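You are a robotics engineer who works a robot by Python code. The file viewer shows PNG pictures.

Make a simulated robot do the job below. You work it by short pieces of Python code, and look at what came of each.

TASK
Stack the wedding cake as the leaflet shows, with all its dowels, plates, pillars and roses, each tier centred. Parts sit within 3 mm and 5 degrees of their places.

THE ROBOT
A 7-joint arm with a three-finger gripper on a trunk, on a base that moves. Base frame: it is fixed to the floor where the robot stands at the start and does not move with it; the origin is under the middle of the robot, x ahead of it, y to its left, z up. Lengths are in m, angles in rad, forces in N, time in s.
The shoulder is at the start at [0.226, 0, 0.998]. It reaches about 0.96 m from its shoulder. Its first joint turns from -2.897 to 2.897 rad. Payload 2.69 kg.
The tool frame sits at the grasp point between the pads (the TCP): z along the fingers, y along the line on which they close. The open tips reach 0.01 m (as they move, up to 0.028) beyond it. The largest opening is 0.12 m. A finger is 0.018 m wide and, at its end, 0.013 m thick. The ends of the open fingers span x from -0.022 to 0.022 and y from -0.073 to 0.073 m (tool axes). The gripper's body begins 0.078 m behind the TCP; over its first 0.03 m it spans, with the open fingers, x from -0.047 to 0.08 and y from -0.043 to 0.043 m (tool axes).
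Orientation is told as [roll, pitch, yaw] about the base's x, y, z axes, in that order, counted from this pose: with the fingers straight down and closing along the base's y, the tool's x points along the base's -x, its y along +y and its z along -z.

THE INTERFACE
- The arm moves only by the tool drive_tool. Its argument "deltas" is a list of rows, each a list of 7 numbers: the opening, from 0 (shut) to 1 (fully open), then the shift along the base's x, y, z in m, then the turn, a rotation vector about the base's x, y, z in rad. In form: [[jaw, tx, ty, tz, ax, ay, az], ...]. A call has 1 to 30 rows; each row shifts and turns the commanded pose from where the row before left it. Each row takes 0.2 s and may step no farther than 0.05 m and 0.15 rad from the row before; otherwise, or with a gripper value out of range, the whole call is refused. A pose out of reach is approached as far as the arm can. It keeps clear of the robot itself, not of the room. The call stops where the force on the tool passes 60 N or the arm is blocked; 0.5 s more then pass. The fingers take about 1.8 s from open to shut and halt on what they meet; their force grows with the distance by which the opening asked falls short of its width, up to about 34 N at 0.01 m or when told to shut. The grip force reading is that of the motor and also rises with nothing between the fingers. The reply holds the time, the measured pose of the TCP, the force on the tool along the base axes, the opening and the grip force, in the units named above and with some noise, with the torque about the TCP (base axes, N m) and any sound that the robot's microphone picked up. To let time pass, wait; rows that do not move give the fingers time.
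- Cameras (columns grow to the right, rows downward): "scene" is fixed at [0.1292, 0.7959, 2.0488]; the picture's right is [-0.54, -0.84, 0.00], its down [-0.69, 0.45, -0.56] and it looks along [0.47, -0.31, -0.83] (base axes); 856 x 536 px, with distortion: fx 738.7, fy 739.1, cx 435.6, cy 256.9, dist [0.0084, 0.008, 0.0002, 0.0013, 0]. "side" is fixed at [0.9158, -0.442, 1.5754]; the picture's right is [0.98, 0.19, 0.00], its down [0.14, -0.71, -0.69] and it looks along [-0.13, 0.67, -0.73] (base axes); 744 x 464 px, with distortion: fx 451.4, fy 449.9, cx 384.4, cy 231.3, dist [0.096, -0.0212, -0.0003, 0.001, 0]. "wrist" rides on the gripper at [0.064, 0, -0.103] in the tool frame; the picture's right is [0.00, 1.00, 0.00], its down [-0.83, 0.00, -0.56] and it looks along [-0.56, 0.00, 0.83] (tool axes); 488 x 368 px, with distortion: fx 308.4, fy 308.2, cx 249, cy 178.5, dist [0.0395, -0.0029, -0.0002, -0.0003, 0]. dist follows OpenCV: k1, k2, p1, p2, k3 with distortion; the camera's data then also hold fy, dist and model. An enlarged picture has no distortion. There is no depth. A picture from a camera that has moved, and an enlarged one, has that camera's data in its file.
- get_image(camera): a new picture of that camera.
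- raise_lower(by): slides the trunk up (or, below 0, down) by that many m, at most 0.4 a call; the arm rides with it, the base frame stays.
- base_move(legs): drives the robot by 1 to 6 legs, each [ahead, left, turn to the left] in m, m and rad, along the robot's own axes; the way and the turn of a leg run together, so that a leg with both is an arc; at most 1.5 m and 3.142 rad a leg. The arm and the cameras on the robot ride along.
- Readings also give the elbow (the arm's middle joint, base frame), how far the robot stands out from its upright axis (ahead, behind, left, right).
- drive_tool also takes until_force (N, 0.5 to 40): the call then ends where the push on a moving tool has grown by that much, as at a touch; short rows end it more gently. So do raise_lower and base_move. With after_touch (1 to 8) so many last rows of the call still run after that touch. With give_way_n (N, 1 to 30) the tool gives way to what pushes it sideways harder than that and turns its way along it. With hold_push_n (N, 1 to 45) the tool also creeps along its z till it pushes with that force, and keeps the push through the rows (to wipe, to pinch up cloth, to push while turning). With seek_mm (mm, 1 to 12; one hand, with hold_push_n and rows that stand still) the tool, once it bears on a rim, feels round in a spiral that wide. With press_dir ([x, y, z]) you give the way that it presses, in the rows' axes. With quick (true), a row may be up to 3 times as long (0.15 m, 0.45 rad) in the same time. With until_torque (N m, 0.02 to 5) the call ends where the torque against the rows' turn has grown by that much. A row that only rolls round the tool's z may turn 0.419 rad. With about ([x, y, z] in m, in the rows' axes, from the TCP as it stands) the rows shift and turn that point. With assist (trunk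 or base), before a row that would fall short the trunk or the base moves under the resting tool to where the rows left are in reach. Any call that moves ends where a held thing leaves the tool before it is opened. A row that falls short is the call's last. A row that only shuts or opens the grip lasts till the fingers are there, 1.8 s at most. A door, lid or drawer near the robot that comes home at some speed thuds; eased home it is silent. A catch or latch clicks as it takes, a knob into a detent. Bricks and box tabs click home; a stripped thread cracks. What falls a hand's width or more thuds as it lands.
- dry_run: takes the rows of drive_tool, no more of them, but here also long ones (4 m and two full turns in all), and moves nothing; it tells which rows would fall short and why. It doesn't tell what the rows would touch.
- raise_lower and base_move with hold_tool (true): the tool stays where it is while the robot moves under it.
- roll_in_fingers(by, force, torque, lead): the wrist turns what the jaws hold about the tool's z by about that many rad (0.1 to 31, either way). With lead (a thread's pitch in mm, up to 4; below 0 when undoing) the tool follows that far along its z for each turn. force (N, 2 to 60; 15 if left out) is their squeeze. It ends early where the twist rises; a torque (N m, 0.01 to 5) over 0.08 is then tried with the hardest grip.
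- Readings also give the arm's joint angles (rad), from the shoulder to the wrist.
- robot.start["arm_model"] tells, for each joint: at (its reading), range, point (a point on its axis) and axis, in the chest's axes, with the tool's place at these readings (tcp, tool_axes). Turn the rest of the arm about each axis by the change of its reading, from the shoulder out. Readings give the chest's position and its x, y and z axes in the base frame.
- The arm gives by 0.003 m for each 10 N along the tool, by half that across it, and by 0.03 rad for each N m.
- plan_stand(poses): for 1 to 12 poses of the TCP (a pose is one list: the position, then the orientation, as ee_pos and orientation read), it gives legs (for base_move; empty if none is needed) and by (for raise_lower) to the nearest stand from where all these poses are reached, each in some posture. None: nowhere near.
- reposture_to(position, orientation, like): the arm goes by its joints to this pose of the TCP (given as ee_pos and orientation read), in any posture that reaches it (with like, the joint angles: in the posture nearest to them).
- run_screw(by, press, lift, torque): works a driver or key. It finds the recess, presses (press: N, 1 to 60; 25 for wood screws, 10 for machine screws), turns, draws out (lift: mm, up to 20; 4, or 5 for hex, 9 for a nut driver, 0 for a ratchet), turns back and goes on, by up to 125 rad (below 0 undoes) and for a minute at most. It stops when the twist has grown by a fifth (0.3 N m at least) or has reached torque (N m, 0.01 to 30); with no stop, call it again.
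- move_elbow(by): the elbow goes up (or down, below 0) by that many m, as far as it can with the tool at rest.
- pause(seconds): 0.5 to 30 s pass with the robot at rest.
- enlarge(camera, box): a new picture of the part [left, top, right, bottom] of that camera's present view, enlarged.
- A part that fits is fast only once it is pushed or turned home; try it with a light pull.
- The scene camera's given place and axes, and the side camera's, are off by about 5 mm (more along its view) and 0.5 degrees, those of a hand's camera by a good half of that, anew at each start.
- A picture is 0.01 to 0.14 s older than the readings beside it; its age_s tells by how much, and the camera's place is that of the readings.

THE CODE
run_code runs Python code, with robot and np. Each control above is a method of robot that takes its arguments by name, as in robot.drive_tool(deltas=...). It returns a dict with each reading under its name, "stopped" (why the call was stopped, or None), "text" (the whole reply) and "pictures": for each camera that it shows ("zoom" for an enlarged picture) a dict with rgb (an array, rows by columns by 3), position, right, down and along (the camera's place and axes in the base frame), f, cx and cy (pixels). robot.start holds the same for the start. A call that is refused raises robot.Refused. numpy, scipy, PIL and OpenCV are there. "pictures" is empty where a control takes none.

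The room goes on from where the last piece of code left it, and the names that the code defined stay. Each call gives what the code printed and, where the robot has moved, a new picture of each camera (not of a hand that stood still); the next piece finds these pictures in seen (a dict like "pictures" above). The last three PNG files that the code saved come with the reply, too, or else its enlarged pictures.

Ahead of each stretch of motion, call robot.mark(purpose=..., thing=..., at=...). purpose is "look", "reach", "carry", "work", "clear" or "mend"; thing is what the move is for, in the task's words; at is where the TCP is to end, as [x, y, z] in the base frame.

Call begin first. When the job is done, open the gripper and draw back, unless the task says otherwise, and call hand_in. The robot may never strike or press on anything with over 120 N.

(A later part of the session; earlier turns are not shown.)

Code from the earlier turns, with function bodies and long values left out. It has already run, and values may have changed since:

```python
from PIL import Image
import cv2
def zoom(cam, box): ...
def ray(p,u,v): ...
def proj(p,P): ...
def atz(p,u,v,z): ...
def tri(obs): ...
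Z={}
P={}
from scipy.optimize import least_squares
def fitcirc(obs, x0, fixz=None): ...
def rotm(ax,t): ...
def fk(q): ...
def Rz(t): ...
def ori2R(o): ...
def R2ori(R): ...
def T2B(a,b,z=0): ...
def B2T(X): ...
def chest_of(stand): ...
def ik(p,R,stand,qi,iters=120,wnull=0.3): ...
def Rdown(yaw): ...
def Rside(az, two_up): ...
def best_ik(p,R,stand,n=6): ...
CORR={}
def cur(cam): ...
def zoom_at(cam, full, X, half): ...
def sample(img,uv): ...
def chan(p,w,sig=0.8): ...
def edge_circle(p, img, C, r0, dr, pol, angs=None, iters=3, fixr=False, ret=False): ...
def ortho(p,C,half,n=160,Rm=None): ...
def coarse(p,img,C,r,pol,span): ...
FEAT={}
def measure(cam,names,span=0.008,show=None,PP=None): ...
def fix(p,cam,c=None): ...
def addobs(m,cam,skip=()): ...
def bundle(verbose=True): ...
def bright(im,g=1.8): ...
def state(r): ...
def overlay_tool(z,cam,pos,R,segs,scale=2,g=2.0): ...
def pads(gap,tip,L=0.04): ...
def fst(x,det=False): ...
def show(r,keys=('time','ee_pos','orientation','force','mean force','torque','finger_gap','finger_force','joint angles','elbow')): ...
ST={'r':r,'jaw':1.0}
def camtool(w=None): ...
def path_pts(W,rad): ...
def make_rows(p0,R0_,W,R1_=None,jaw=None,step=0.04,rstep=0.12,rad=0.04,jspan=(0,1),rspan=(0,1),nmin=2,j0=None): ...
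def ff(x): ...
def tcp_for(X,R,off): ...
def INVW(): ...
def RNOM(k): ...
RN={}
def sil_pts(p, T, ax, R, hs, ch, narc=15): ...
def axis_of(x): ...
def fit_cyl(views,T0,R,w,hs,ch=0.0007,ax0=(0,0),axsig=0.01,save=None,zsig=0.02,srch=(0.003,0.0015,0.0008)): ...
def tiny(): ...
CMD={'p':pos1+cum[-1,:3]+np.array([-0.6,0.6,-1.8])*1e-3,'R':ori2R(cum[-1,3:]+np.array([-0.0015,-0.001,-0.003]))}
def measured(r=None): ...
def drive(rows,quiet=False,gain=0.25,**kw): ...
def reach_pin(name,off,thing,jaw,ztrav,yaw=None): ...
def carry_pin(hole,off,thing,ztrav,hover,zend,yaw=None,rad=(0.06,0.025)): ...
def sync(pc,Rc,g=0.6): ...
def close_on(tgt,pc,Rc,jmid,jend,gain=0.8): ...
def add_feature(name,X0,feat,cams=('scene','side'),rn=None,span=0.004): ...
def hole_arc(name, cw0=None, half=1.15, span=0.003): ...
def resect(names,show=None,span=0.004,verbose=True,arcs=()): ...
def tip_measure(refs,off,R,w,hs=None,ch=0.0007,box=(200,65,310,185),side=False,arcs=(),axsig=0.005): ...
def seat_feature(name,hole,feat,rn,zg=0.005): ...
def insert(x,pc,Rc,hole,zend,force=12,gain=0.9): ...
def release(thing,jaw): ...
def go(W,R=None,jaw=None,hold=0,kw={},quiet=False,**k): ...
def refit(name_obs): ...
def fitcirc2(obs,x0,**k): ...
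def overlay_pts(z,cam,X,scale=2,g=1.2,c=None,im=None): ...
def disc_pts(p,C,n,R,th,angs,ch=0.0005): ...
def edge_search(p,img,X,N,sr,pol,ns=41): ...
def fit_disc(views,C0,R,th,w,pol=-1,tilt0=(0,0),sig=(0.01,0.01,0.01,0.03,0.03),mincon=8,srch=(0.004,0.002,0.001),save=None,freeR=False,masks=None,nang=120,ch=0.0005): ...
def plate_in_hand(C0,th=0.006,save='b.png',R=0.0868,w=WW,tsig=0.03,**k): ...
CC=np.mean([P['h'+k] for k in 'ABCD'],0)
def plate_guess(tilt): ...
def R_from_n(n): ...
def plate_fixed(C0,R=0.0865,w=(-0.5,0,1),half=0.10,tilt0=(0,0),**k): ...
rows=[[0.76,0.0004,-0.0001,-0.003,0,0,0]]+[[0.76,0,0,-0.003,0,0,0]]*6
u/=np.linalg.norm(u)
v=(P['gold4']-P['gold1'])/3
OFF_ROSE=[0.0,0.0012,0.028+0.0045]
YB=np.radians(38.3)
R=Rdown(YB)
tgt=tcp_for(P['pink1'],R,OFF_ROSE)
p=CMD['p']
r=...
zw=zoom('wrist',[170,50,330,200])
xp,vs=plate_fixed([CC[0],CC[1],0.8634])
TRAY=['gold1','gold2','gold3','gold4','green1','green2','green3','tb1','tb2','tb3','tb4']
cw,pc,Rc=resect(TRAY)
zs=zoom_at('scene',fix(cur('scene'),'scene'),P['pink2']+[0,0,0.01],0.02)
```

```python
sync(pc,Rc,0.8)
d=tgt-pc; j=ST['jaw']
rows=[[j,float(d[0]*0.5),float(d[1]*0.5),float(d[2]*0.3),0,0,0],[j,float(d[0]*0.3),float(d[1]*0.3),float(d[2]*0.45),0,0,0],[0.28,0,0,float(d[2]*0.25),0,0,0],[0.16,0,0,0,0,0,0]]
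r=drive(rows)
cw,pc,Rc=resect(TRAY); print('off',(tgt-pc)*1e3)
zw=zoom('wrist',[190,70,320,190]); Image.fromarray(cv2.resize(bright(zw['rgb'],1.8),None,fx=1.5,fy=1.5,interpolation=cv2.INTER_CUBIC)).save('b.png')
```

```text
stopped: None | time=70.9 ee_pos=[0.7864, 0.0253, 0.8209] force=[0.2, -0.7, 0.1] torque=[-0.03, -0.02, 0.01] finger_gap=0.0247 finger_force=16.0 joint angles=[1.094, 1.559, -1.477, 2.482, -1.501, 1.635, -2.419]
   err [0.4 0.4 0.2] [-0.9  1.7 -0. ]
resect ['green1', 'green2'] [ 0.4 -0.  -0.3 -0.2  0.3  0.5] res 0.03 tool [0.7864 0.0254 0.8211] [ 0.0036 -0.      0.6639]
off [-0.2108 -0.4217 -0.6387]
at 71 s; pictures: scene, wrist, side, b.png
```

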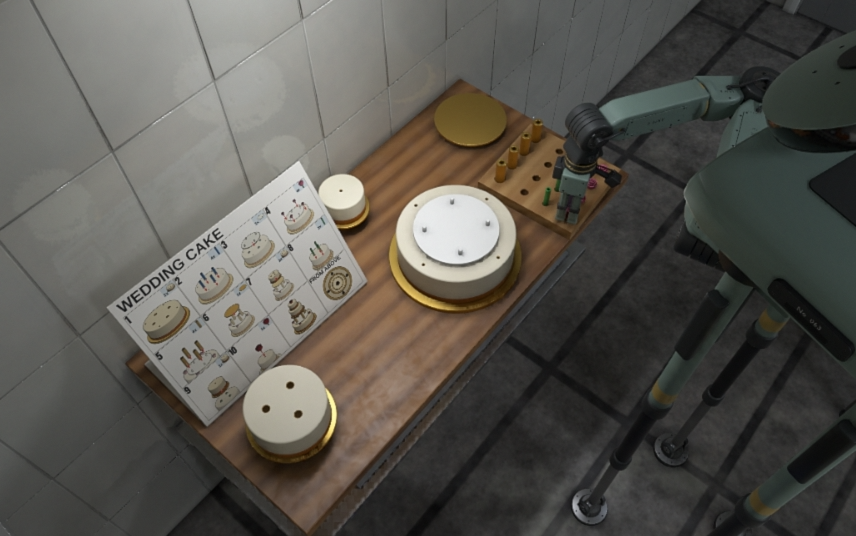

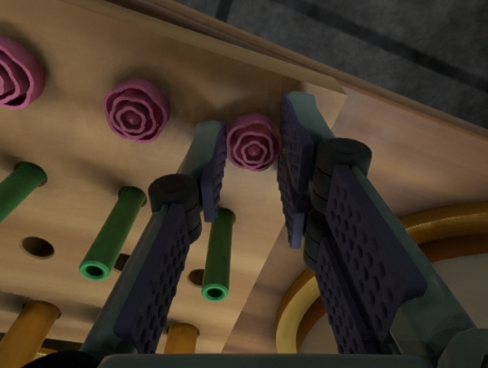

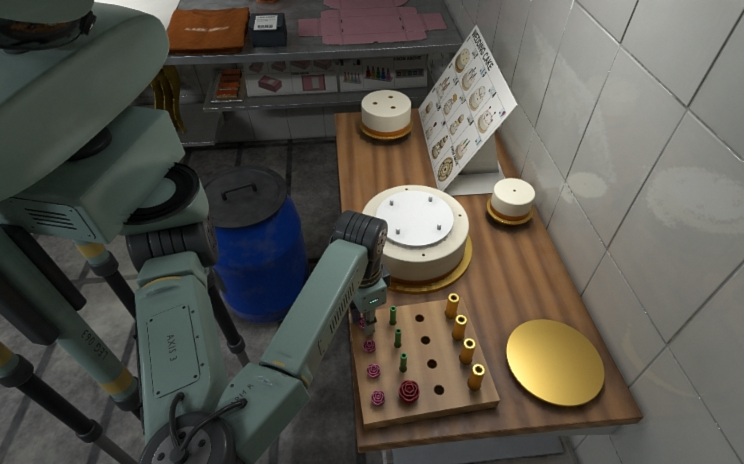

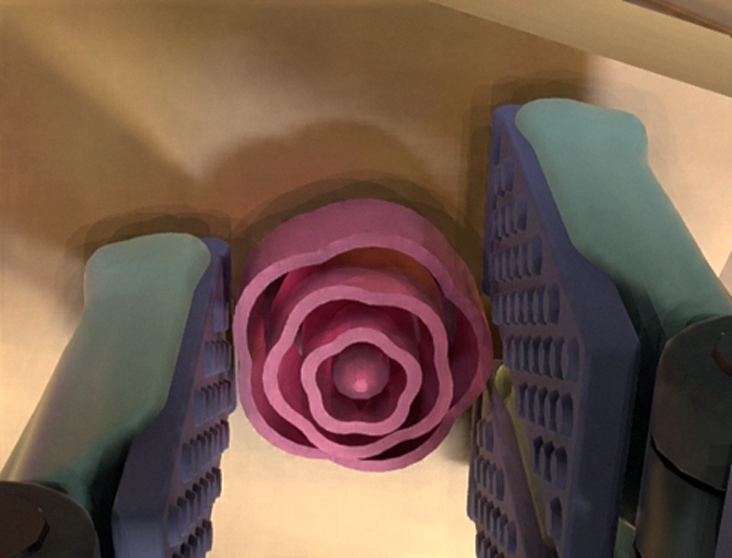

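```python
HELD_ROSE=[0.0,0.0012,0.033]   # underside of the head
carry_pin(P['rB'],HELD_ROSE,'pink rose',0.945,0.034,0.886,yaw=YB,rad=(0.07,0.02))
pc,Rc=camtool()
zs=zoom_at('scene',fix(cur('scene'),'scene'),P['rB']+[0,0,0.02],0.02); zd=zoom_at('side',fix(cur('side'),'side'),P['rB']+[0,0,0.02],0.02); zw=zoom('wrist',[200,75,310,185])
Image.fromarray(bright(zs['rgb'],1.3)).save('a.png');Image.fromarray(bright(zd['rgb'],1.3)).save('b.png');Image.fromarray(bright(zw['rgb'],1.3)).save('c.png')
```

```text
stopped: None | time=73.6 ee_pos=[0.749, 0.2442, 0.9173] force=[0.4, 1.0, 1.0] torque=[-0.02, -0.02, -0.01] finger_gap=0.0247 finger_force=15.3 joint angles=[0.372, 1.895, -1.361, 2.211, -1.187, 1.541, -1.95]
   err [ 1.2  1.1 -1.3] [-1.8 -1.   1.1]
at 74 s; pictures: scene, wrist, side, a.png, b.png, c.png
```

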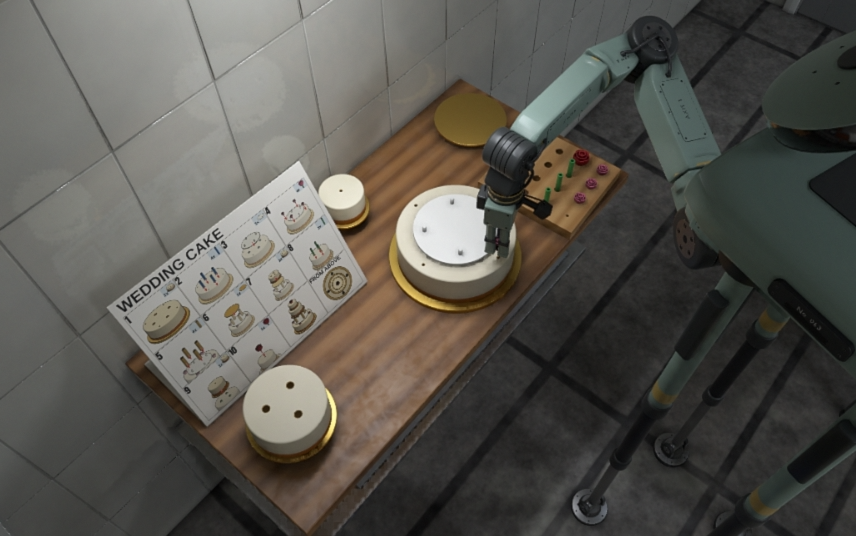

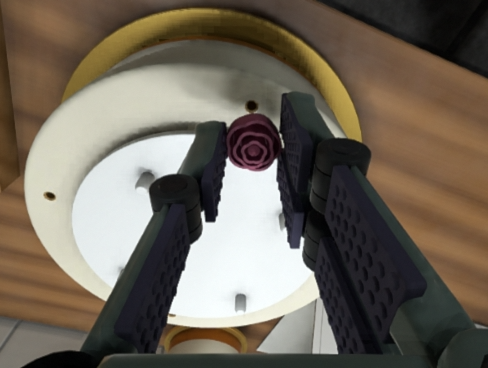

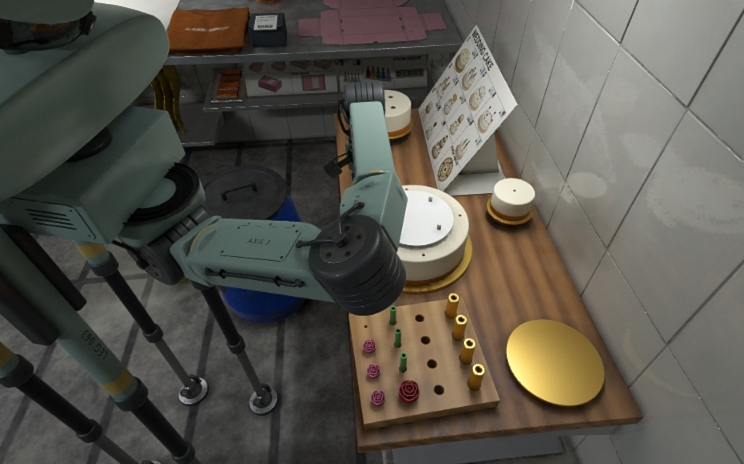

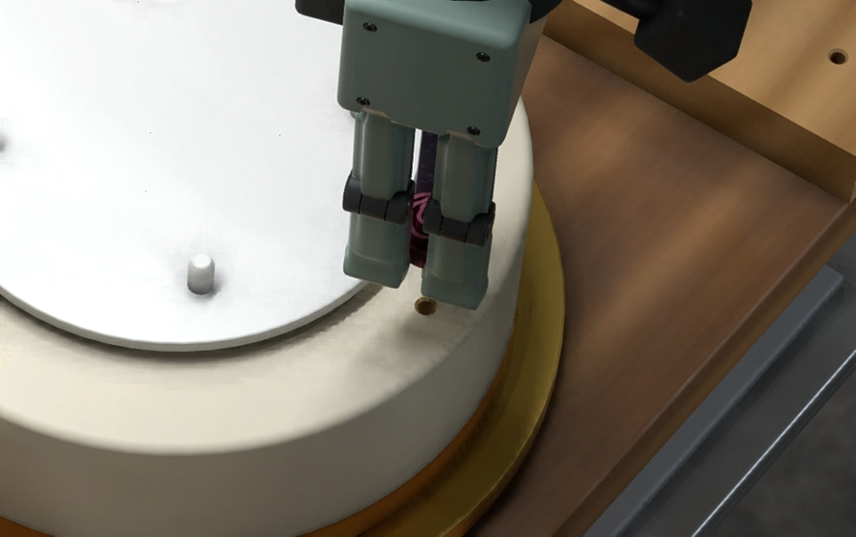

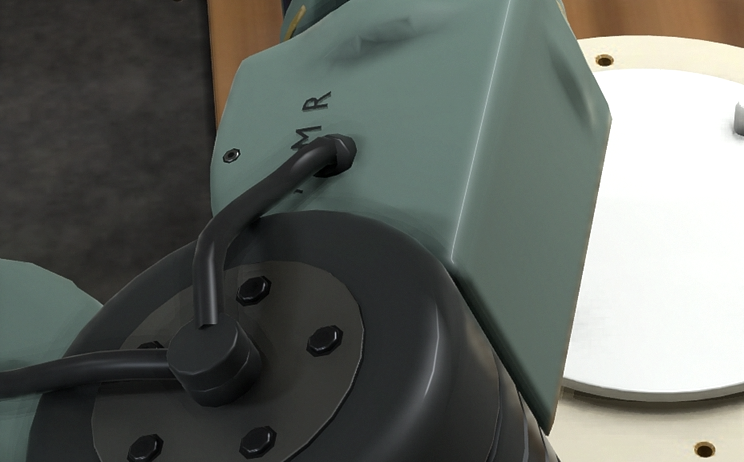

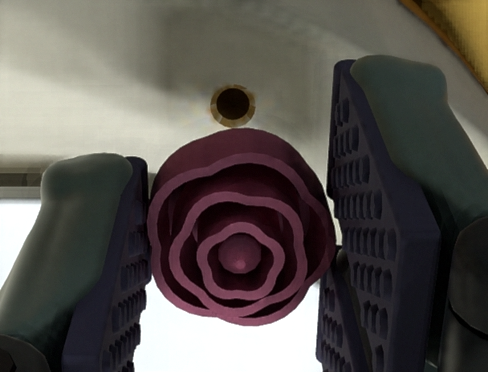

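```python
from scipy.optimize import minimize
def rose_centre(p,C0,r1=0.003,r2=0.0062,span=0.002,w=(1,0,0)):
    img=chan(p,w,0.8); rs=np.linspace(r1,r2,14); an=np.linspace(0,2*np.pi,60,endpoint=False)
    D=(rs[:,None,None]*np.stack([np.cos(an),np.sin(an),0*an],1)[None]).reshape(-1,3)
    def cost(c):
        V=sample(img,proj(p,np.r_[c,C0[2]]+D)).reshape(14,5,12); V=V/V.mean((0,2),keepdims=True)
        return ((V-V.mean(1,keepdims=True))**2).mean()/V.var()
    g=np.arange(-span,span+1e-9,0.0004); best=min(((cost(C0[:2]+[a,b]),a,b) for a in g for b in g))
    s=minimize(lambda x:cost(C0[:2]+x*1e-3),np.array(best[1:])*1e3,method='Nelder-Mead',options=dict(xatol=0.01,initial_simplex=np.array(best[1:])*1e3+np.array([[0,0],[.2,0],[0,.2]])))
    return np.r_[C0[:2]+s.x*1e-3,C0[2]],s.fun
add_feature('tp1',P['pink1'],(0.003,(0.6,0.4,0),1),span=0.002)
for k in ('pink1','pink2','pink3','pink4'):
    obs=[]
    for n,c in(('s_tray','scene'),('d_tray','side')):
        p=fix(Z[n],c); C,f=rose_centre(p,P[k]+[0,0,0.0185]); obs.append((p,*proj(p,C)[0])); 
    X,res=tri(obs); print(k,X,np.round(res,4),round(f,2),np.round((X-P[k])*1e3,1))
cw,pc,Rc=resect(['rA','rB','rC','rD','top'])
C,f=rose_centre(fix(zw,'wrist',cw),pc+Rc@[0,0.0012,0.0142]); print(C,f,Rc.T@(C-pc)*1e3,(C-P['rB'])*1e3)
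```

```text
tp1 scene 2.7 0.07
   tp1 side 2.69 0.05
tp1 [0.7857 0.0261 0.7879] [0.0001 0.0001]
pink1 [0.7856 0.0261 0.8083] [0.0001 0.0001] 0.23 [ 0.2  0.1 20.3]
pink2 [ 0.8031 -0.0207  0.8083] [0. 0.] 0.14 [ 0.2 -0.1 20.3]
pink3 [ 0.8206 -0.0674  0.8083] [0.0001 0.0001] 0.11 [ 0.3 -0.  20.3]
pink4 [ 0.838  -0.1142  0.8084] [0. 0.] 0.07 [ 0.3 -0.2 20.4]
resect ['rA'] [ 0.3 -0.9  0.3  0.7  0.4  0.4] res 0.01 tool [0.7476 0.2444 0.9187] [-0.0015  0.0008  0.6703]
[0.7469 0.2455 0.9045] 0.0939058666410824 [-0.0914  1.3163 14.1998] [ 0.1576  1.2969 51.8629]
at 74 s; pictures: 535_zoom.png, 536_zoom.png, 537_zoom.png
```

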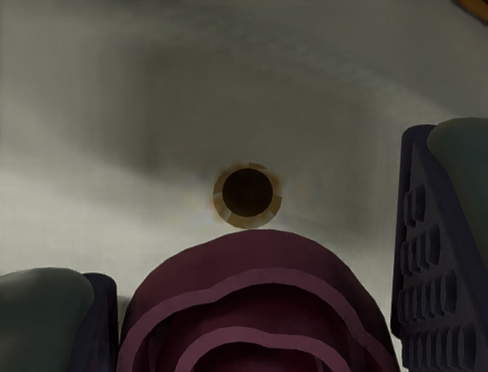

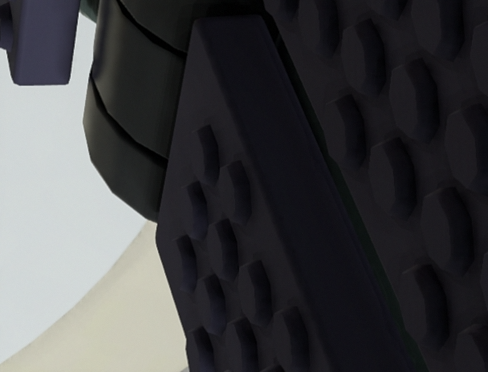

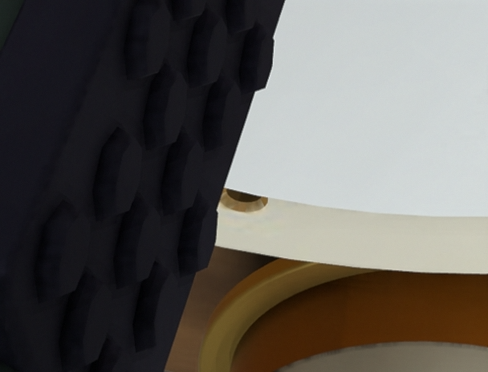

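```python
for k in list(FEAT):
    if k in('rA','rB','rC','rD','top','mA','mB','mC','hA','hB','hC','hD'): FEAT[k]=(FEAT[k][0],(-0.7,0,1),1)
for i in range(1,5): P['pink%d'%i][:2]=[(0.7857,0.0261),(0.8031,-0.0207),(0.8206,-0.0674),(0.838,-0.1142)][i-1]
RN['tp1']=0.0027
WPLATE=dict(C=np.array([0.8457,0.2772,0.8633]),R=0.0867,th=0.005,w=(-0.6,0,1),pol=-1)
def resect(names,show=None,span=0.004,verbose=True,arcs=(),discs=()):
    m=measure('wrist',names,span=span,show=show)
    for k in arcs: m[k]=hole_arc(k)
    m={k:o for k,o in m.items() if o['e']<0.00015 and abs(o['r']-RNOM(k))<0.0004 and np.linalg.norm(o['C']-P[k])<0.005}
    c0=CORR['wrist']; E=[]
    def f(c):
        out=[]
        for k,o in m.items():
            p=fix(o['p'],'wrist',c); d=(P[k]-p['position'])@p['along']; out+=list((proj(p,P[k])[0]-o['uv'])*d/p['f']/0.0001)
        for X,e,n in E: out+=list(((proj(fix(zf,'wrist',c),X)-e)*n).sum(1)/0.5)
        return np.r_[out,(c-c0)/np.r_[[0.001]*3,[0.002]*3]]
    s=least_squares(f,c0,x_scale=0.001,loss='soft_l1',f_scale=2); ne=0
    if discs:
        zf=zoom('wrist',[0,0,488,368])
        for sr in(0.002,0.001):
            E=[]; p=fix(zf,'wrist',s.x)
            for D in discs:
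                X,N=disc_pts(p,D['C'],np.array([0,0,1.]),D['R'],D['th'],np.linspace(0,2*np.pi,120,endpoint=False),0.0002)
                e,n,ok,con=edge_search(p,chan(zf,D['w'],0.7),X,N,sr,D['pol']); g=ok&(con>5); E.append((X[g],e[g],n[g]))
            s=least_squares(f,s.x,x_scale=0.001,loss='cauchy',f_scale=1.0)
        ne=int(sum((np.abs(((proj(fix(zf,'wrist',s.x),X)-e)*n).sum(1))<0.3).sum() for X,e,n in E))
    w=cur('wrist'); wt=fix(fix(w,'wrist',s.x),'wrist',INVW()); pc,Rc=camtool(wt)
    if verbose: print('resect',list(m),'edges',ne,np.round((s.x-c0)*1e3,1),'res',np.round(np.abs(s.fun[:2*len(m)]).max()*0.1,2) if m else None,'tool',pc,R2ori(Rc))
    return s.x,pc,Rc
def rose_measure(refs,hole,zring,discs=(WPLATE,),**k):
    cw,pc,Rc=resect(refs,discs=discs); zw=zoom('wrist',[200,75,310,205])
    C,f=rose_centre(fix(zw,'wrist',cw),pc+Rc@[0,0.0012,zring],**k); t=Rc.T@(C-pc); tip=pc+Rc@(t+[0,0,0.038])
    print('ring in tool',np.round(t*1e3,2),round(f,2),'tip-hole',np.round((tip-hole)*1e3,2)); tiny(); return tip,pc,Rc
tip,pc,Rc=rose_measure(['rA','rB','rC'],P['rB'],0.0128)
```

```text
resect ['rA', 'rB'] edges 60 [-0.7 -0.8  0.1 -0.3  4.2  2.6] res 0.04 tool [0.7481 0.244  0.919 ] [ 0.0029 -0.0003  0.6706]
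ring in tool [ 0.7   1.29 12.8 ] 0.1 tip-hole [-0.09  0.54 15.52]
at 74 s; pictures: t.png
```

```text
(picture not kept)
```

```python
r=insert(tip+[0.0002,0.0002,0],pc,Rc,P['rB'],0.8855,force=4,gain=0.8)
tip,pc,Rc=rose_measure(['rA','rC'],P['rB'],0.0128)
```

```text
stopped: None | time=75.5 ee_pos=[0.7494, 0.243, 0.888] force=[0.0, 0.4, 0.7] torque=[0.0, -0.03, 0.0] finger_gap=0.0247 finger_force=15.7 joint angles=[0.365, 1.861, -1.435, 2.246, -1.26, 1.497, -1.93]
   err [ 0.4 -0.5  1.3] [-6.4 -0.8 -0.8]
resect ['rA'] edges 53 [ 0.4 -0.4 -0.6 -6.2  1.2  1.7] res 0.02 tool [0.747  0.2432 0.8863] [-0.0005 -0.0022  0.6701]
ring in tool [ 0.7   1.31 12.8 ] 0.2 tip-hole [ -1.02  -0.29 -17.19]
at 75 s; pictures: scene, wrist, side, t.png
```

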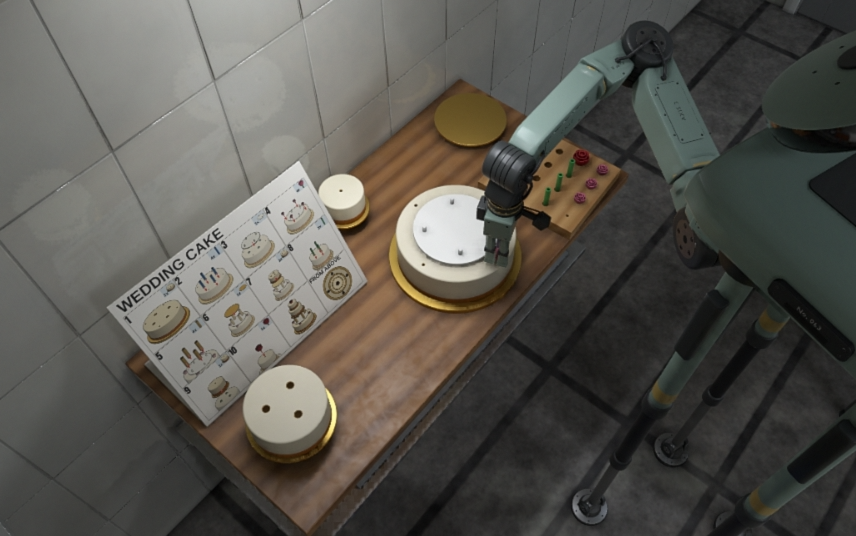

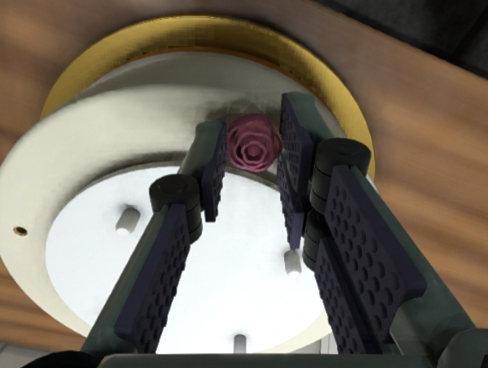

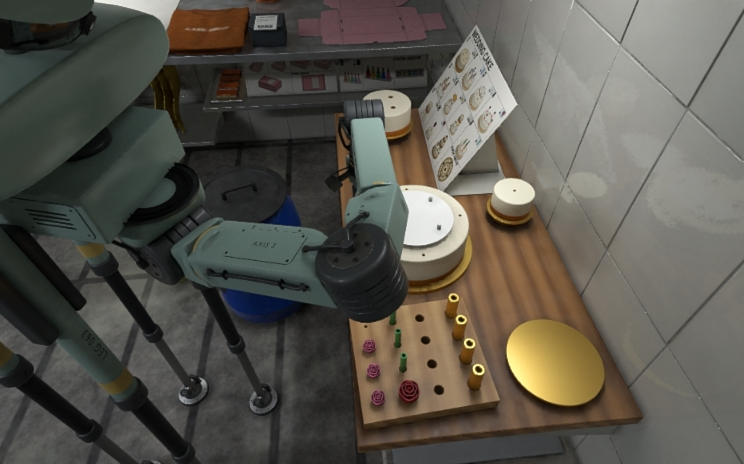

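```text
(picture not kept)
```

```python
sync(pc,Rc)
r=release('pink rose',0.275)
def reach_rose(name,yaw,thing='pink rose',jaw=0.30,off=None,ztrav=0.94,hov=0.022):
    R=Rdown(yaw); tgt=tcp_for(P[name],R,OFF_ROSE if off is None else off); p=CMD['p']
    robot.mark(purpose='reach',thing=thing,at=list(map(float,tgt)))
    r=go([[p[0],p[1],ztrav],[tgt[0],tgt[1],ztrav-0.012],tgt+[0,0,hov]],R,jaw=jaw,rad=[0.03,0.04],jspan=(0.25,0.7),rspan=(0.10,0.85),rstep=0.14)
    return tgt
def down_close(tgt,pc,Rc,jmid,jend):
    sync(pc,Rc,0.8); d=tgt-pc; j=ST['jaw']
    return drive([[j,float(d[0]*0.5),float(d[1]*0.5),float(d[2]*0.3),0,0,0],[j,float(d[0]*0.3),float(d[1]*0.3),float(d[2]*0.45),0,0,0],[jmid,0,0,float(d[2]*0.25),0,0,0],[jend,0,0,0,0,0,0]])
def seated_rose(name,hole,h=0.0204,cams=('scene','side'),**k):
    obs=[]
    for c in cams:
        p=fix(zoom_at(c,fix(cur(c),c),P[hole]+[0,0,h],0.02),c); C,f=rose_centre(p,P[hole]+[0,0,h],**k); print('  ',name,c,np.round((C-P[hole])*1e3,1),round(f,2))
        if f<0.45: obs.append((p,*proj(p,C)[0]))
    if len(obs)>1: X,res=tri(obs); print('  ',name,'from hole',np.round((X-P[hole])*1e3,1),np.round(res,4))
YC=np.radians(-51.7)
tgt=reach_rose('pink2',YC)
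TRAY.append('tp1')
cw,pc,Rc=resect(TRAY); print('off',(tgt-pc)*1e3)
zw=zoom('wrist',[200,75,310,205]); C,f=rose_centre(fix(zw,'wrist',cw),P['pink2']+[0,0,0.0204]); print('ring',np.round((C-P['pink2'])*1e3,2),round(f,2))
seated_rose('rose B','rB',cams=('scene',)); tiny()
```

```text
stopped: None | time=76.0 ee_pos=[0.7494, 0.2429, 0.8878] force=[-0.2, 0.6, 1.0] mean force=[0.25, 0.03, -0.16] torque=[-0.01, -0.01, 0.02] finger_gap=0.0325 finger_force=0.0 joint angles=[0.365, 1.861, -1.435, 2.246, -1.26, 1.497, -1.93]
   err [ 0.9 -0.4  0.5] [-5.3  1.9 -0.3]
stopped: None | time=79.9 ee_pos=[0.8033, -0.022, 0.8423] force=[-0.9, 1.1, 0.6] torque=[0.0, 0.0, 0.01] finger_gap=0.0355 finger_force=0.1 joint angles=[1.243, 1.77, -1.482, 2.429, -1.367, 1.482, -1.061]
   err [ 1.6 -0.3  0.4] [0.1 7.3 0.5]
resect ['green3', 'tb2', 'tp1'] edges 0 [-1.3 -2.9 -1.6  0.7 -2.5  0.5] res 0.07 tool [ 0.8008 -0.0199  0.8431] [-0.008   0.0052 -0.9023]
off [  1.3844  -1.5495 -22.6167]
ring [-0.04  0.19 20.4 ] 0.22
   rose B scene [-0.8  0.5 20.4] 0.16
at 80 s; pictures: scene, wrist, side, t.png
```

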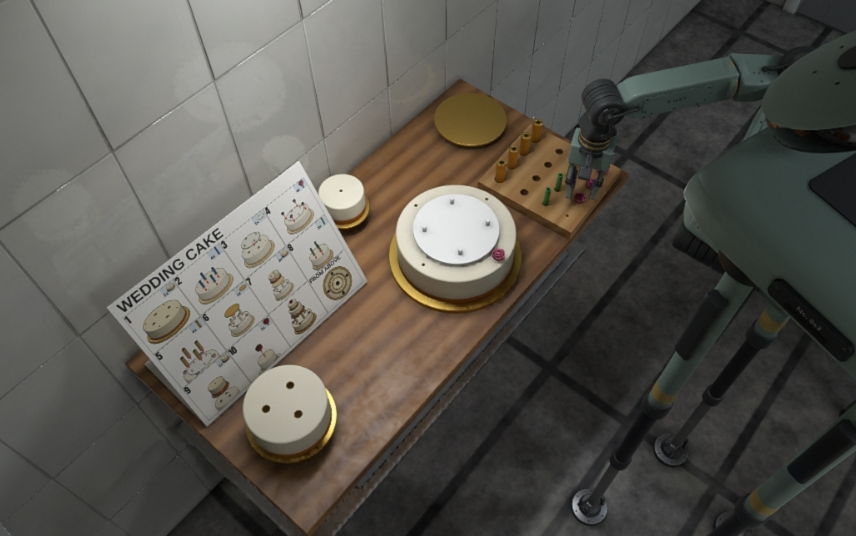

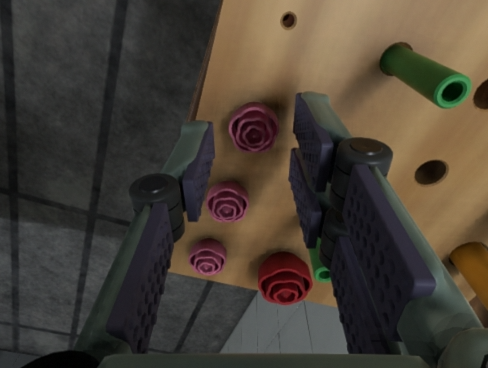

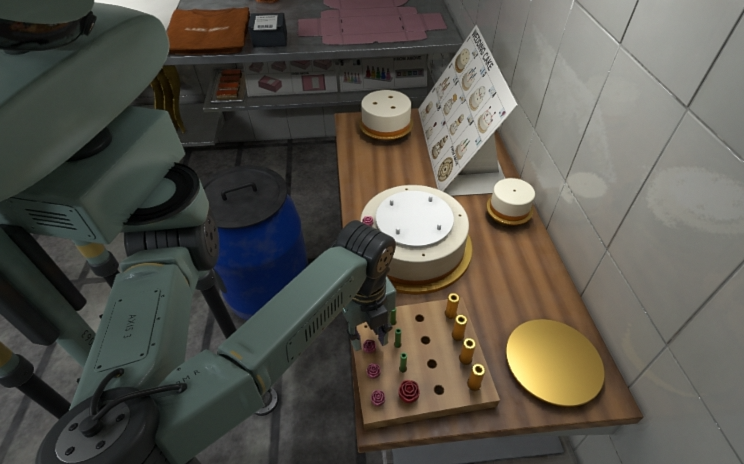

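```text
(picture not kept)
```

```python
r=down_close(tgt,pc,Rc,0.28,0.16); assert 0.023<r['finger_gap']<0.026
cw,pc,Rc=resect(TRAY); sync(pc,Rc); zr=pc[2]-0.8083; print('off',(tgt-pc)*1e3,'ring z',zr,'expected in tool',Rc.T@(P['pink2']+[0,0,0.0204]-pc)*1e3)
carry_pin(P['rC'],[0,0.0012,zr+0.0204],'pink rose',0.95,0.030,0.886,yaw=YC,rad=(0.06,0.02))
tip,pc,Rc=rose_measure(['rA','rC','rD','top'],P['rC'],zr)
```

```text
stopped: None | time=81.4 ee_pos=[0.8031, -0.0207, 0.8213] force=[-0.5, -0.1, 0.0] torque=[0.01, 0.0, 0.0] finger_gap=0.0244 finger_force=16.1 joint angles=[1.23, 1.752, -1.546, 2.44, -1.436, 1.454, -1.044]
   err [1.3 1.4 0.7] [-6.8 -7.7  1.3]
resect ['green1', 'tp1'] edges 0 [-2.1 -0.8 -1.3  1.8 -0.9  0.9] res 0.07 tool [ 0.8013 -0.0195  0.8213] [-0.005  -0.0045 -0.9011]
off [ 0.8752 -1.9219 -0.8472] ring z 0.013047208557067869 expected in tool [-1.9937  0.7585 12.9526]
stopped: None | time=84.9 ee_pos=[0.8127, 0.3704, 0.9148] force=[-0.6, -1.1, -0.5] torque=[0.01, 0.01, -0.02] finger_gap=0.0244 finger_force=15.0 joint angles=[0.019, 1.894, -1.531, 1.747, -1.248, 1.55, -0.515]
   err [ 0.9 -4.5 -1.4] [ 1.5 -0.8  1.5]
resect ['rA', 'rC'] edges 51 [-2.4 -1.5 -0.5 -0.6  1.   0.8] res 0.42 tool [0.8107 0.3716 0.9143] [ 0.0031 -0.0004 -0.8999]
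ring in tool [-1.7   1.01 13.05] 0.14 tip-hole [-0.44 -5.46 10.57]
at 85 s; pictures: scene, wrist, side, t.png
```

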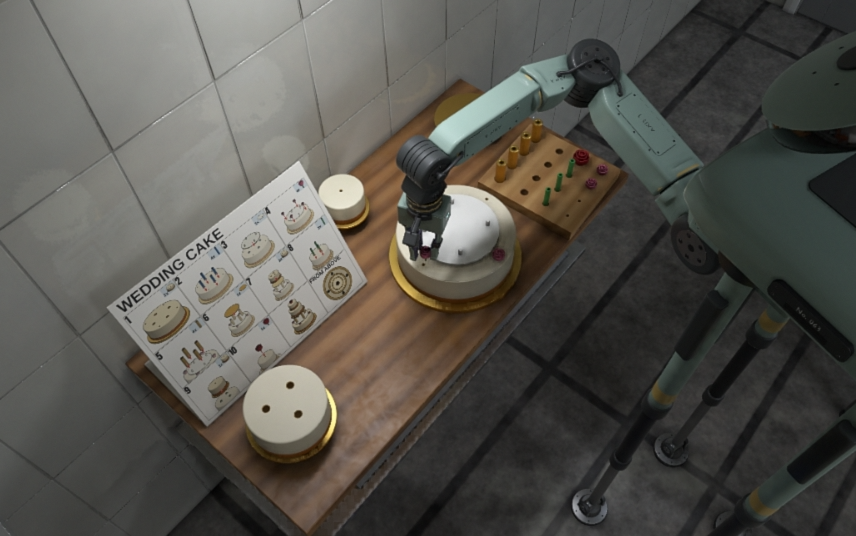

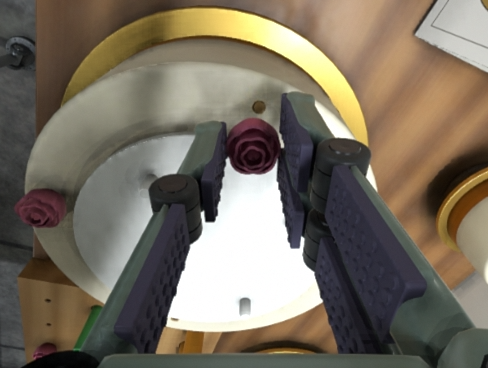

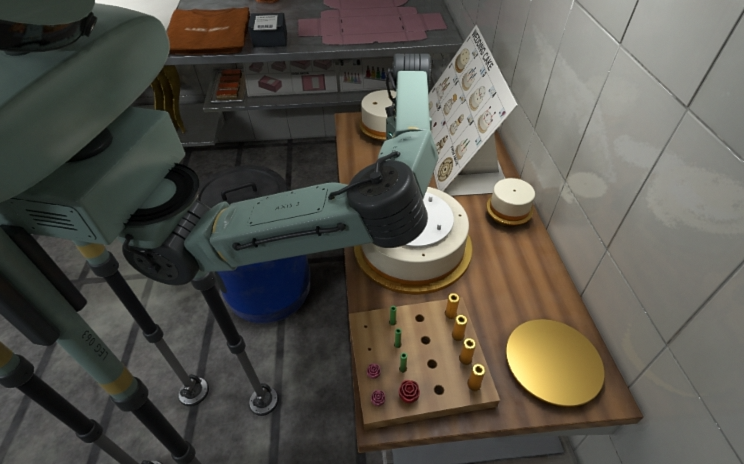

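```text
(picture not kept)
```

```python
def nudge(d,dz,pc,Rc,gain=0.9):
    sync(pc,Rc,1.0); j=ST['jaw']; d=np.array(d)*gain
    return drive([[j,float(d[0]*0.6),float(d[1]*0.6),dz*0.4,0,0,0],[j,float(d[0]*0.4),float(d[1]*0.4),dz*0.6,0,0,0]],gain=0)
r=nudge(P['rC']-tip,-0.003,pc,Rc)
tip,pc,Rc=rose_measure(['rA','rC','rD','top'],P['rC'],zr)
zs=zoom_at('scene',fix(cur('scene'),'scene'),P['rC']+[0,0,0.02],0.02); zw=zoom('wrist',[200,75,310,185])
im=overlay_pts(zs,'scene',[tip,tip+[0,0,0.018],tip+[0,0,0.038]],scale=2,g=1.4); c=(proj(fix(zs,'scene'),tip)[0]*2).astype(int)
Image.fromarray(im[c[1]-300:c[1]+150,c[0]-250:c[0]+250]).save('a.png'); Image.fromarray(bright(zw['rgb'],1.4)).save('b.png')
```

```text
stopped: None | time=85.8 ee_pos=[0.8132, 0.3765, 0.9113] force=[0.1, 0.8, 0.2] torque=[-0.01, -0.01, 0.01] finger_gap=0.0244 finger_force=15.5 joint angles=[0.003, 1.888, -1.538, 1.733, -1.251, 1.548, -0.515]
   err [2.2 0.5 0.3] [ 2.6  3.3 -1.3]
resect ['rC'] edges 64 [-2.1 -1.  -0.8 -3.1  1.2 -0.8] res 0.04 tool [0.8114 0.3769 0.9123] [ 0.003   0.0011 -0.899 ]
ring in tool [-1.71  1.02 13.04] 0.14 tip-hole [ 0.15 -0.07  8.53]
at 86 s; pictures: scene, wrist, side, t.png, a.png, b.png
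```

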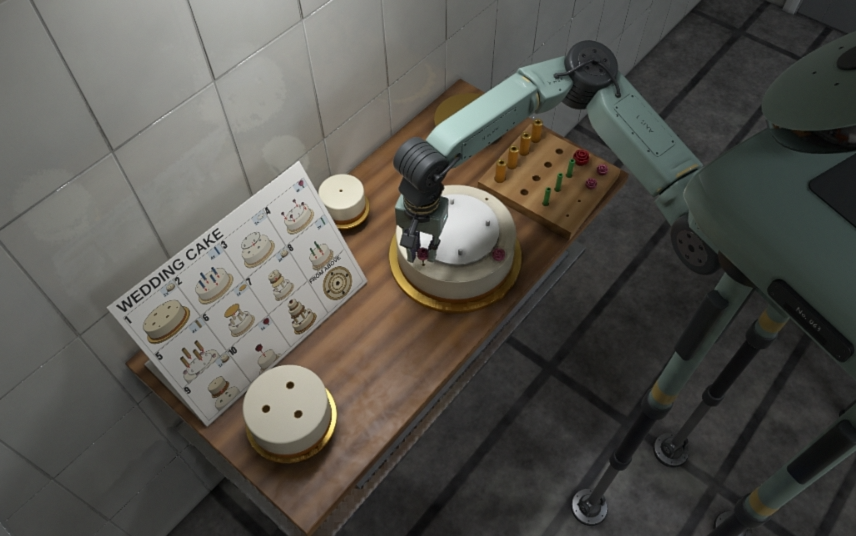

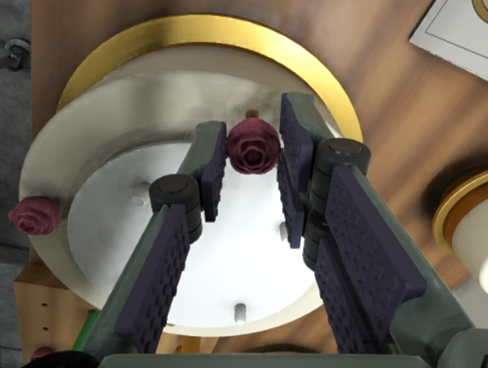

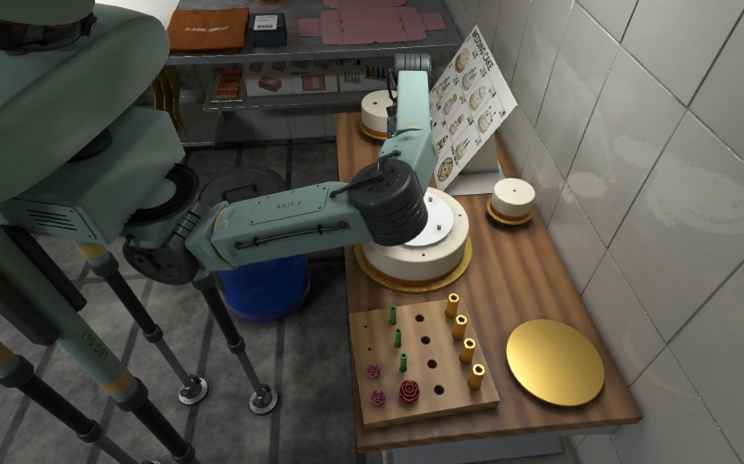

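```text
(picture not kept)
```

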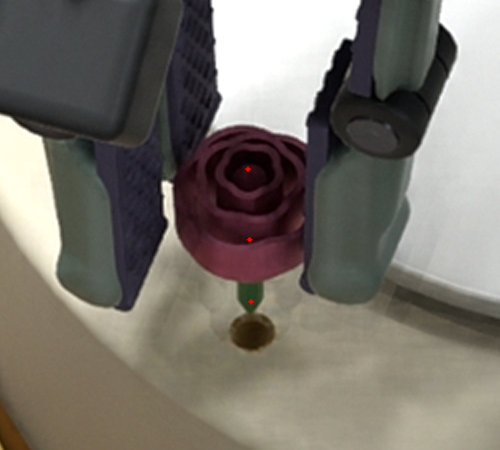

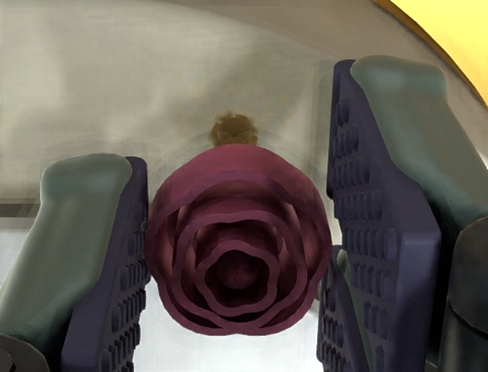

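```python
r=insert(tip,pc,Rc,P['rC'],0.8526+zr+0.0204-0.0008,force=4,gain=0.8)
assert r['ee_pos'][2]<0.889
r=release('pink rose',0.275)
YA=np.radians(-91.7)
P['tp2']=P['pink2'].copy(); FEAT['tp2']=FEAT['tp1']; RN['tp2']=0.0027; TRAY.append('tp2')
tgt=reach_rose('pink3',YA,ztrav=0.945)
cw,pc,Rc=resect(TRAY); print('off',(tgt-pc)*1e3)
zw=zoom('wrist',[200,75,310,205]); C,f=rose_centre(fix(zw,'wrist',cw),P['pink3']+[0,0,0.0204]); print('ring',np.round((C-P['pink3'])*1e3,2),round(f,2))
seated_rose('rose C','rC'); seated_rose('rose B','rB'); tiny()
```

```text
stopped: None | time=87.6 ee_pos=[0.8125, 0.3773, 0.8856] force=[-0.4, -1.1, 0.3] torque=[-0.04, 0.03, -0.02] finger_gap=0.0244 finger_force=14.7 joint angles=[0.0, 1.859, -1.576, 1.752, -1.29, 1.513, -0.504]
   err [1.2 0.8 0.5] [ 0.3  1.  -2.6]
stopped: None | time=88.1 ee_pos=[0.8144, 0.3779, 0.8862] force=[0.4, 0.5, 0.2] mean force=[-0.05, -0.33, 0.39] torque=[0.01, 0.0, -0.01] finger_gap=0.0321 finger_force=0.2 joint angles=[-0.002, 1.859, -1.576, 1.749, -1.288, 1.513, -0.506]
   err [2.  0.9 0.4] [-0.6  1.  -2.2]
stopped: None | time=91.8 ee_pos=[0.8232, -0.0652, 0.84] force=[0.1, -0.2, 0.1] torque=[-0.02, -0.02, 0.01] finger_gap=0.036 finger_force=0.0 joint angles=[1.332, 1.686, -1.47, 2.36, -1.412, 1.557, -0.511]
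   err [ 3.9  2.4 -2.5] [ 5.9  2.  -3.9]
resect ['tb3', 'tb4', 'tp2'] edges 0 [-2.9 -0.8 -0.9 -0.2 -1.   1. ] res 0.06 tool [ 0.8204 -0.0636  0.8404] [-0.0022  0.0052 -1.6039]
off [ -1.0067  -3.7606 -19.8803]
ring [-0.05  0.31 20.4 ] 0.07
   rose C scene [-0.3  0.8 20.4] 0.12
   rose C side [ 0.6 -0.9 20.4] 0.34
   rose C from hole [ 0.4  0.4 19.3] [0. 0.]
   rose B scene [-0.9  0.5 20.4] 0.17
   rose B side [-0.  -1.3 20.4] 0.31
   rose B from hole [-0.3 -0.1 19.2] [0. 0.]
at 92 s; pictures: scene, wrist, side, t.png
```

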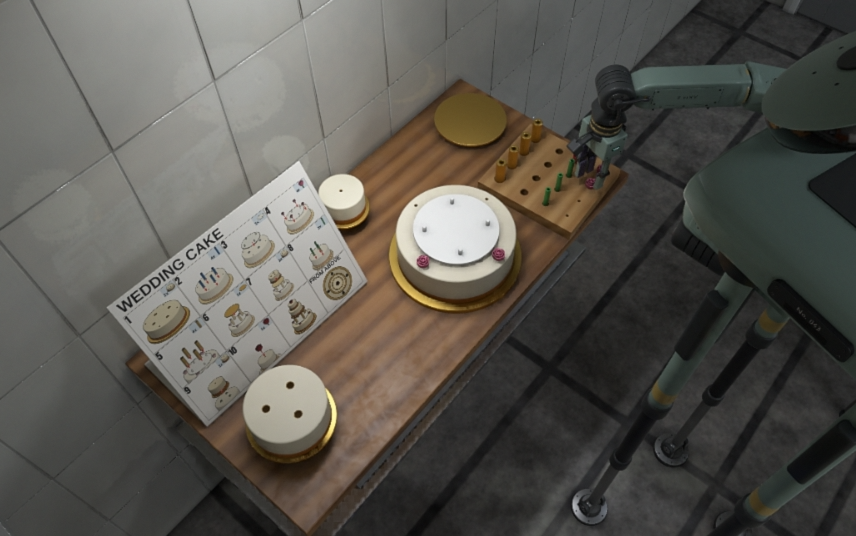

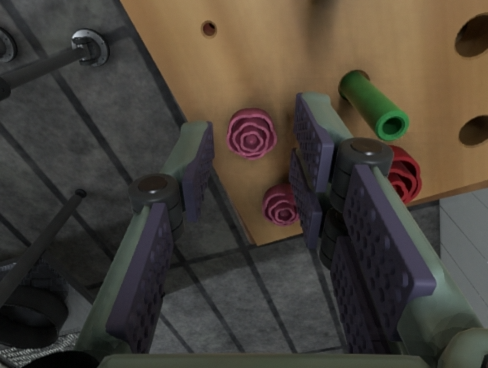

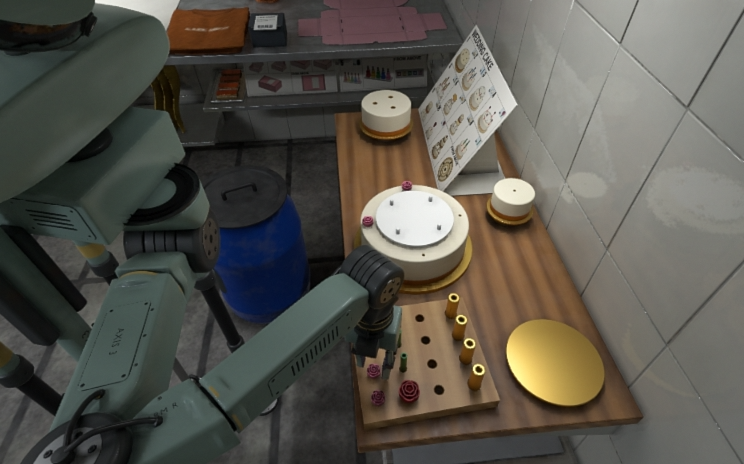

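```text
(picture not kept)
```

```python
r=down_close(tgt,pc,Rc,0.28,0.16); assert 0.023<r['finger_gap']<0.026
cw,pc,Rc=resect(TRAY); sync(pc,Rc); zr=pc[2]-0.8083; held=Rc.T@(P['pink3']+[0,0,0.0204]-pc); print('off',(tgt-pc)*1e3,'ring z',zr,'expected in tool',held*1e3)
carry_pin(P['rA'],[held[0],0.0011,zr+0.0204],'pink rose',0.945,0.032,0.886,yaw=YA,rad=(0.06,0.02))
tip,pc,Rc=rose_measure(['rA','rD','top']+TRAY,P['rA'],zr)
```

```text
stopped: None | time=93.3 ee_pos=[0.823, -0.0689, 0.8215] force=[-2.0, 0.0, 1.7] torque=[-0.02, 0.03, -0.01] finger_gap=0.0242 finger_force=16.0 joint angles=[1.34, 1.667, -1.52, 2.367, -1.466, 1.536, -0.517]
   err [ 3.2 -1.3  1.2] [-1.3 -1.7  0.2]
resect ['green3', 'tp2'] edges 0 [-3.5  0.4 -0.5  0.2 -1.   0.2] res 0.02 tool [ 0.8202 -0.0673  0.8222] [-0.001   0.004  -1.6024]
off [-0.7902 -0.059  -1.7325] ring z 0.013932491725659246 expected in tool [-0.1364  0.4255 13.8317]
stopped: None | time=95.9 ee_pos=[0.8789, 0.1754, 0.9205] force=[-1.1, 0.9, -0.4] torque=[-0.02, -0.01, 0.01] finger_gap=0.0242 finger_force=15.2 joint angles=[0.572, 1.876, -1.424, 1.99, -1.23, 1.58, -0.103]
   err [ 1.5 -1.9  1.8] [-2.8  2.7 -3.5]
resect ['rA', 'green1', 'green2', 'green3', 'tb1', 'tb2', 'tb3', 'tp2'] edges 38 [-2.5 -0.6 -0.4 -0.9 -2.9  1.7] res 0.41 tool [0.8767 0.177  0.921 ] [-0.004  -0.0034 -1.6057]
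ring in tool [ 0.08  1.47 13.93] 0.19 tip-hole [-0.84 -0.67 16.46]
at 96 s; pictures: scene, wrist, side, t.png
```

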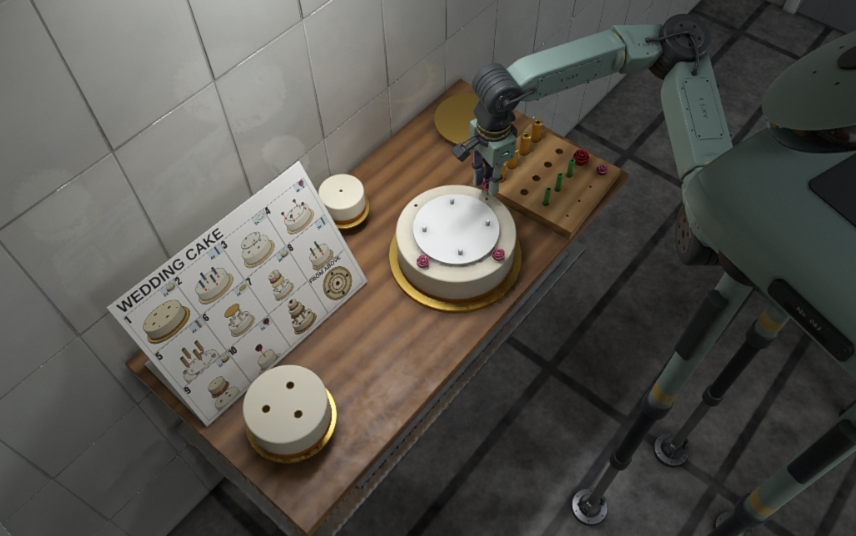

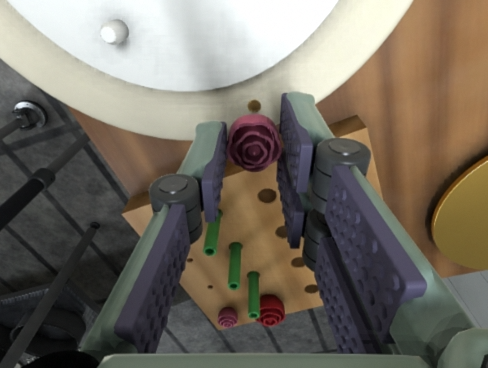

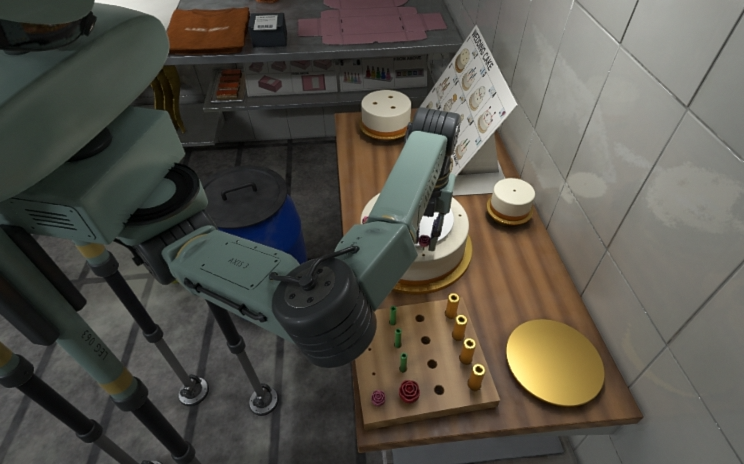

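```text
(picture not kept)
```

```python
r=insert(tip+[0,0,-0.003],pc,Rc,P['rA'],0.8526+zr+0.0192,force=4,gain=0.8)
assert r['ee_pos'][2]<0.8895
r=release('pink rose',0.275)
YD=np.radians(-1.7)
P['tp3']=P['pink3'].copy(); FEAT['tp3']=FEAT['tp1']; RN['tp3']=0.0027; TRAY.append('tp3')
tgt=reach_rose('pink4',YD,ztrav=0.935)
cw,pc,Rc=resect(TRAY); print('off',(tgt-pc)*1e3)
zw=zoom('wrist',[200,75,310,205]); C,f=rose_centre(fix(zw,'wrist',cw),P['pink4']+[0,0,0.0204]); print('ring',np.round((C-P['pink4'])*1e3,2),round(f,2))
seated_rose('rose A','rA'); tiny()
```

```text
stopped: stopped in row 8: the force on the tool changed by as much as was asked; the commanded pose now lies on the row's line, as far along as the tool got | time=98.3 ee_pos=[0.8807, 0.1761, 0.887] force=[-0.3, -0.1, -0.1] torque=[-0.01, -0.02, -0.01] finger_gap=0.0242 finger_force=15.2 joint angles=[0.567, 1.84, -1.491, 2.018, -1.293, 1.531, -0.089]
   err [ 3.5 -0.4  1.5] [-1.2 -2.2  2.8]
stopped: None | time=98.8 ee_pos=[0.8777, 0.1773, 0.8857] force=[-0.2, 0.0, -0.1] mean force=[-0.1, -0.12, 0.02] torque=[-0.03, -0.01, 0.01] finger_gap=0.0334 finger_force=0.0 joint angles=[0.565, 1.84, -1.489, 2.019, -1.292, 1.531, -0.086]
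   err [-3.   0.  -0.9] [ 0.4 -0.2 -0.1]
stopped: None | time=102.6 ee_pos=[0.8388, -0.1166, 0.8409] force=[0.4, -0.4, -0.4] torque=[0.01, 0.01, 0.02] finger_gap=0.0354 finger_force=0.1 joint angles=[1.412, 1.595, -1.442, 2.279, -1.464, 1.656, -2.241]
   err [ 0.5 -0.7 -1.5] [-0.5  5.3 -3.4]
resect [] edges 0 [0. 0. 0. 0. 0. 0.] res None tool [ 0.838  -0.1156  0.8411] [-0.0009  0.005  -0.0314]
off [ -0.0836   0.1828 -20.58  ]
ring [ 2.43  0.5  20.4 ] 0.12
   rose A scene [-0.9  1.1 20.4] 0.24
   rose A side [-0.1 -1.  20.4] 0.23
   rose A from hole [-0.1  0.4 19. ] [0.0001 0.0001]
at 103 s; pictures: scene, wrist, side, t.png
```

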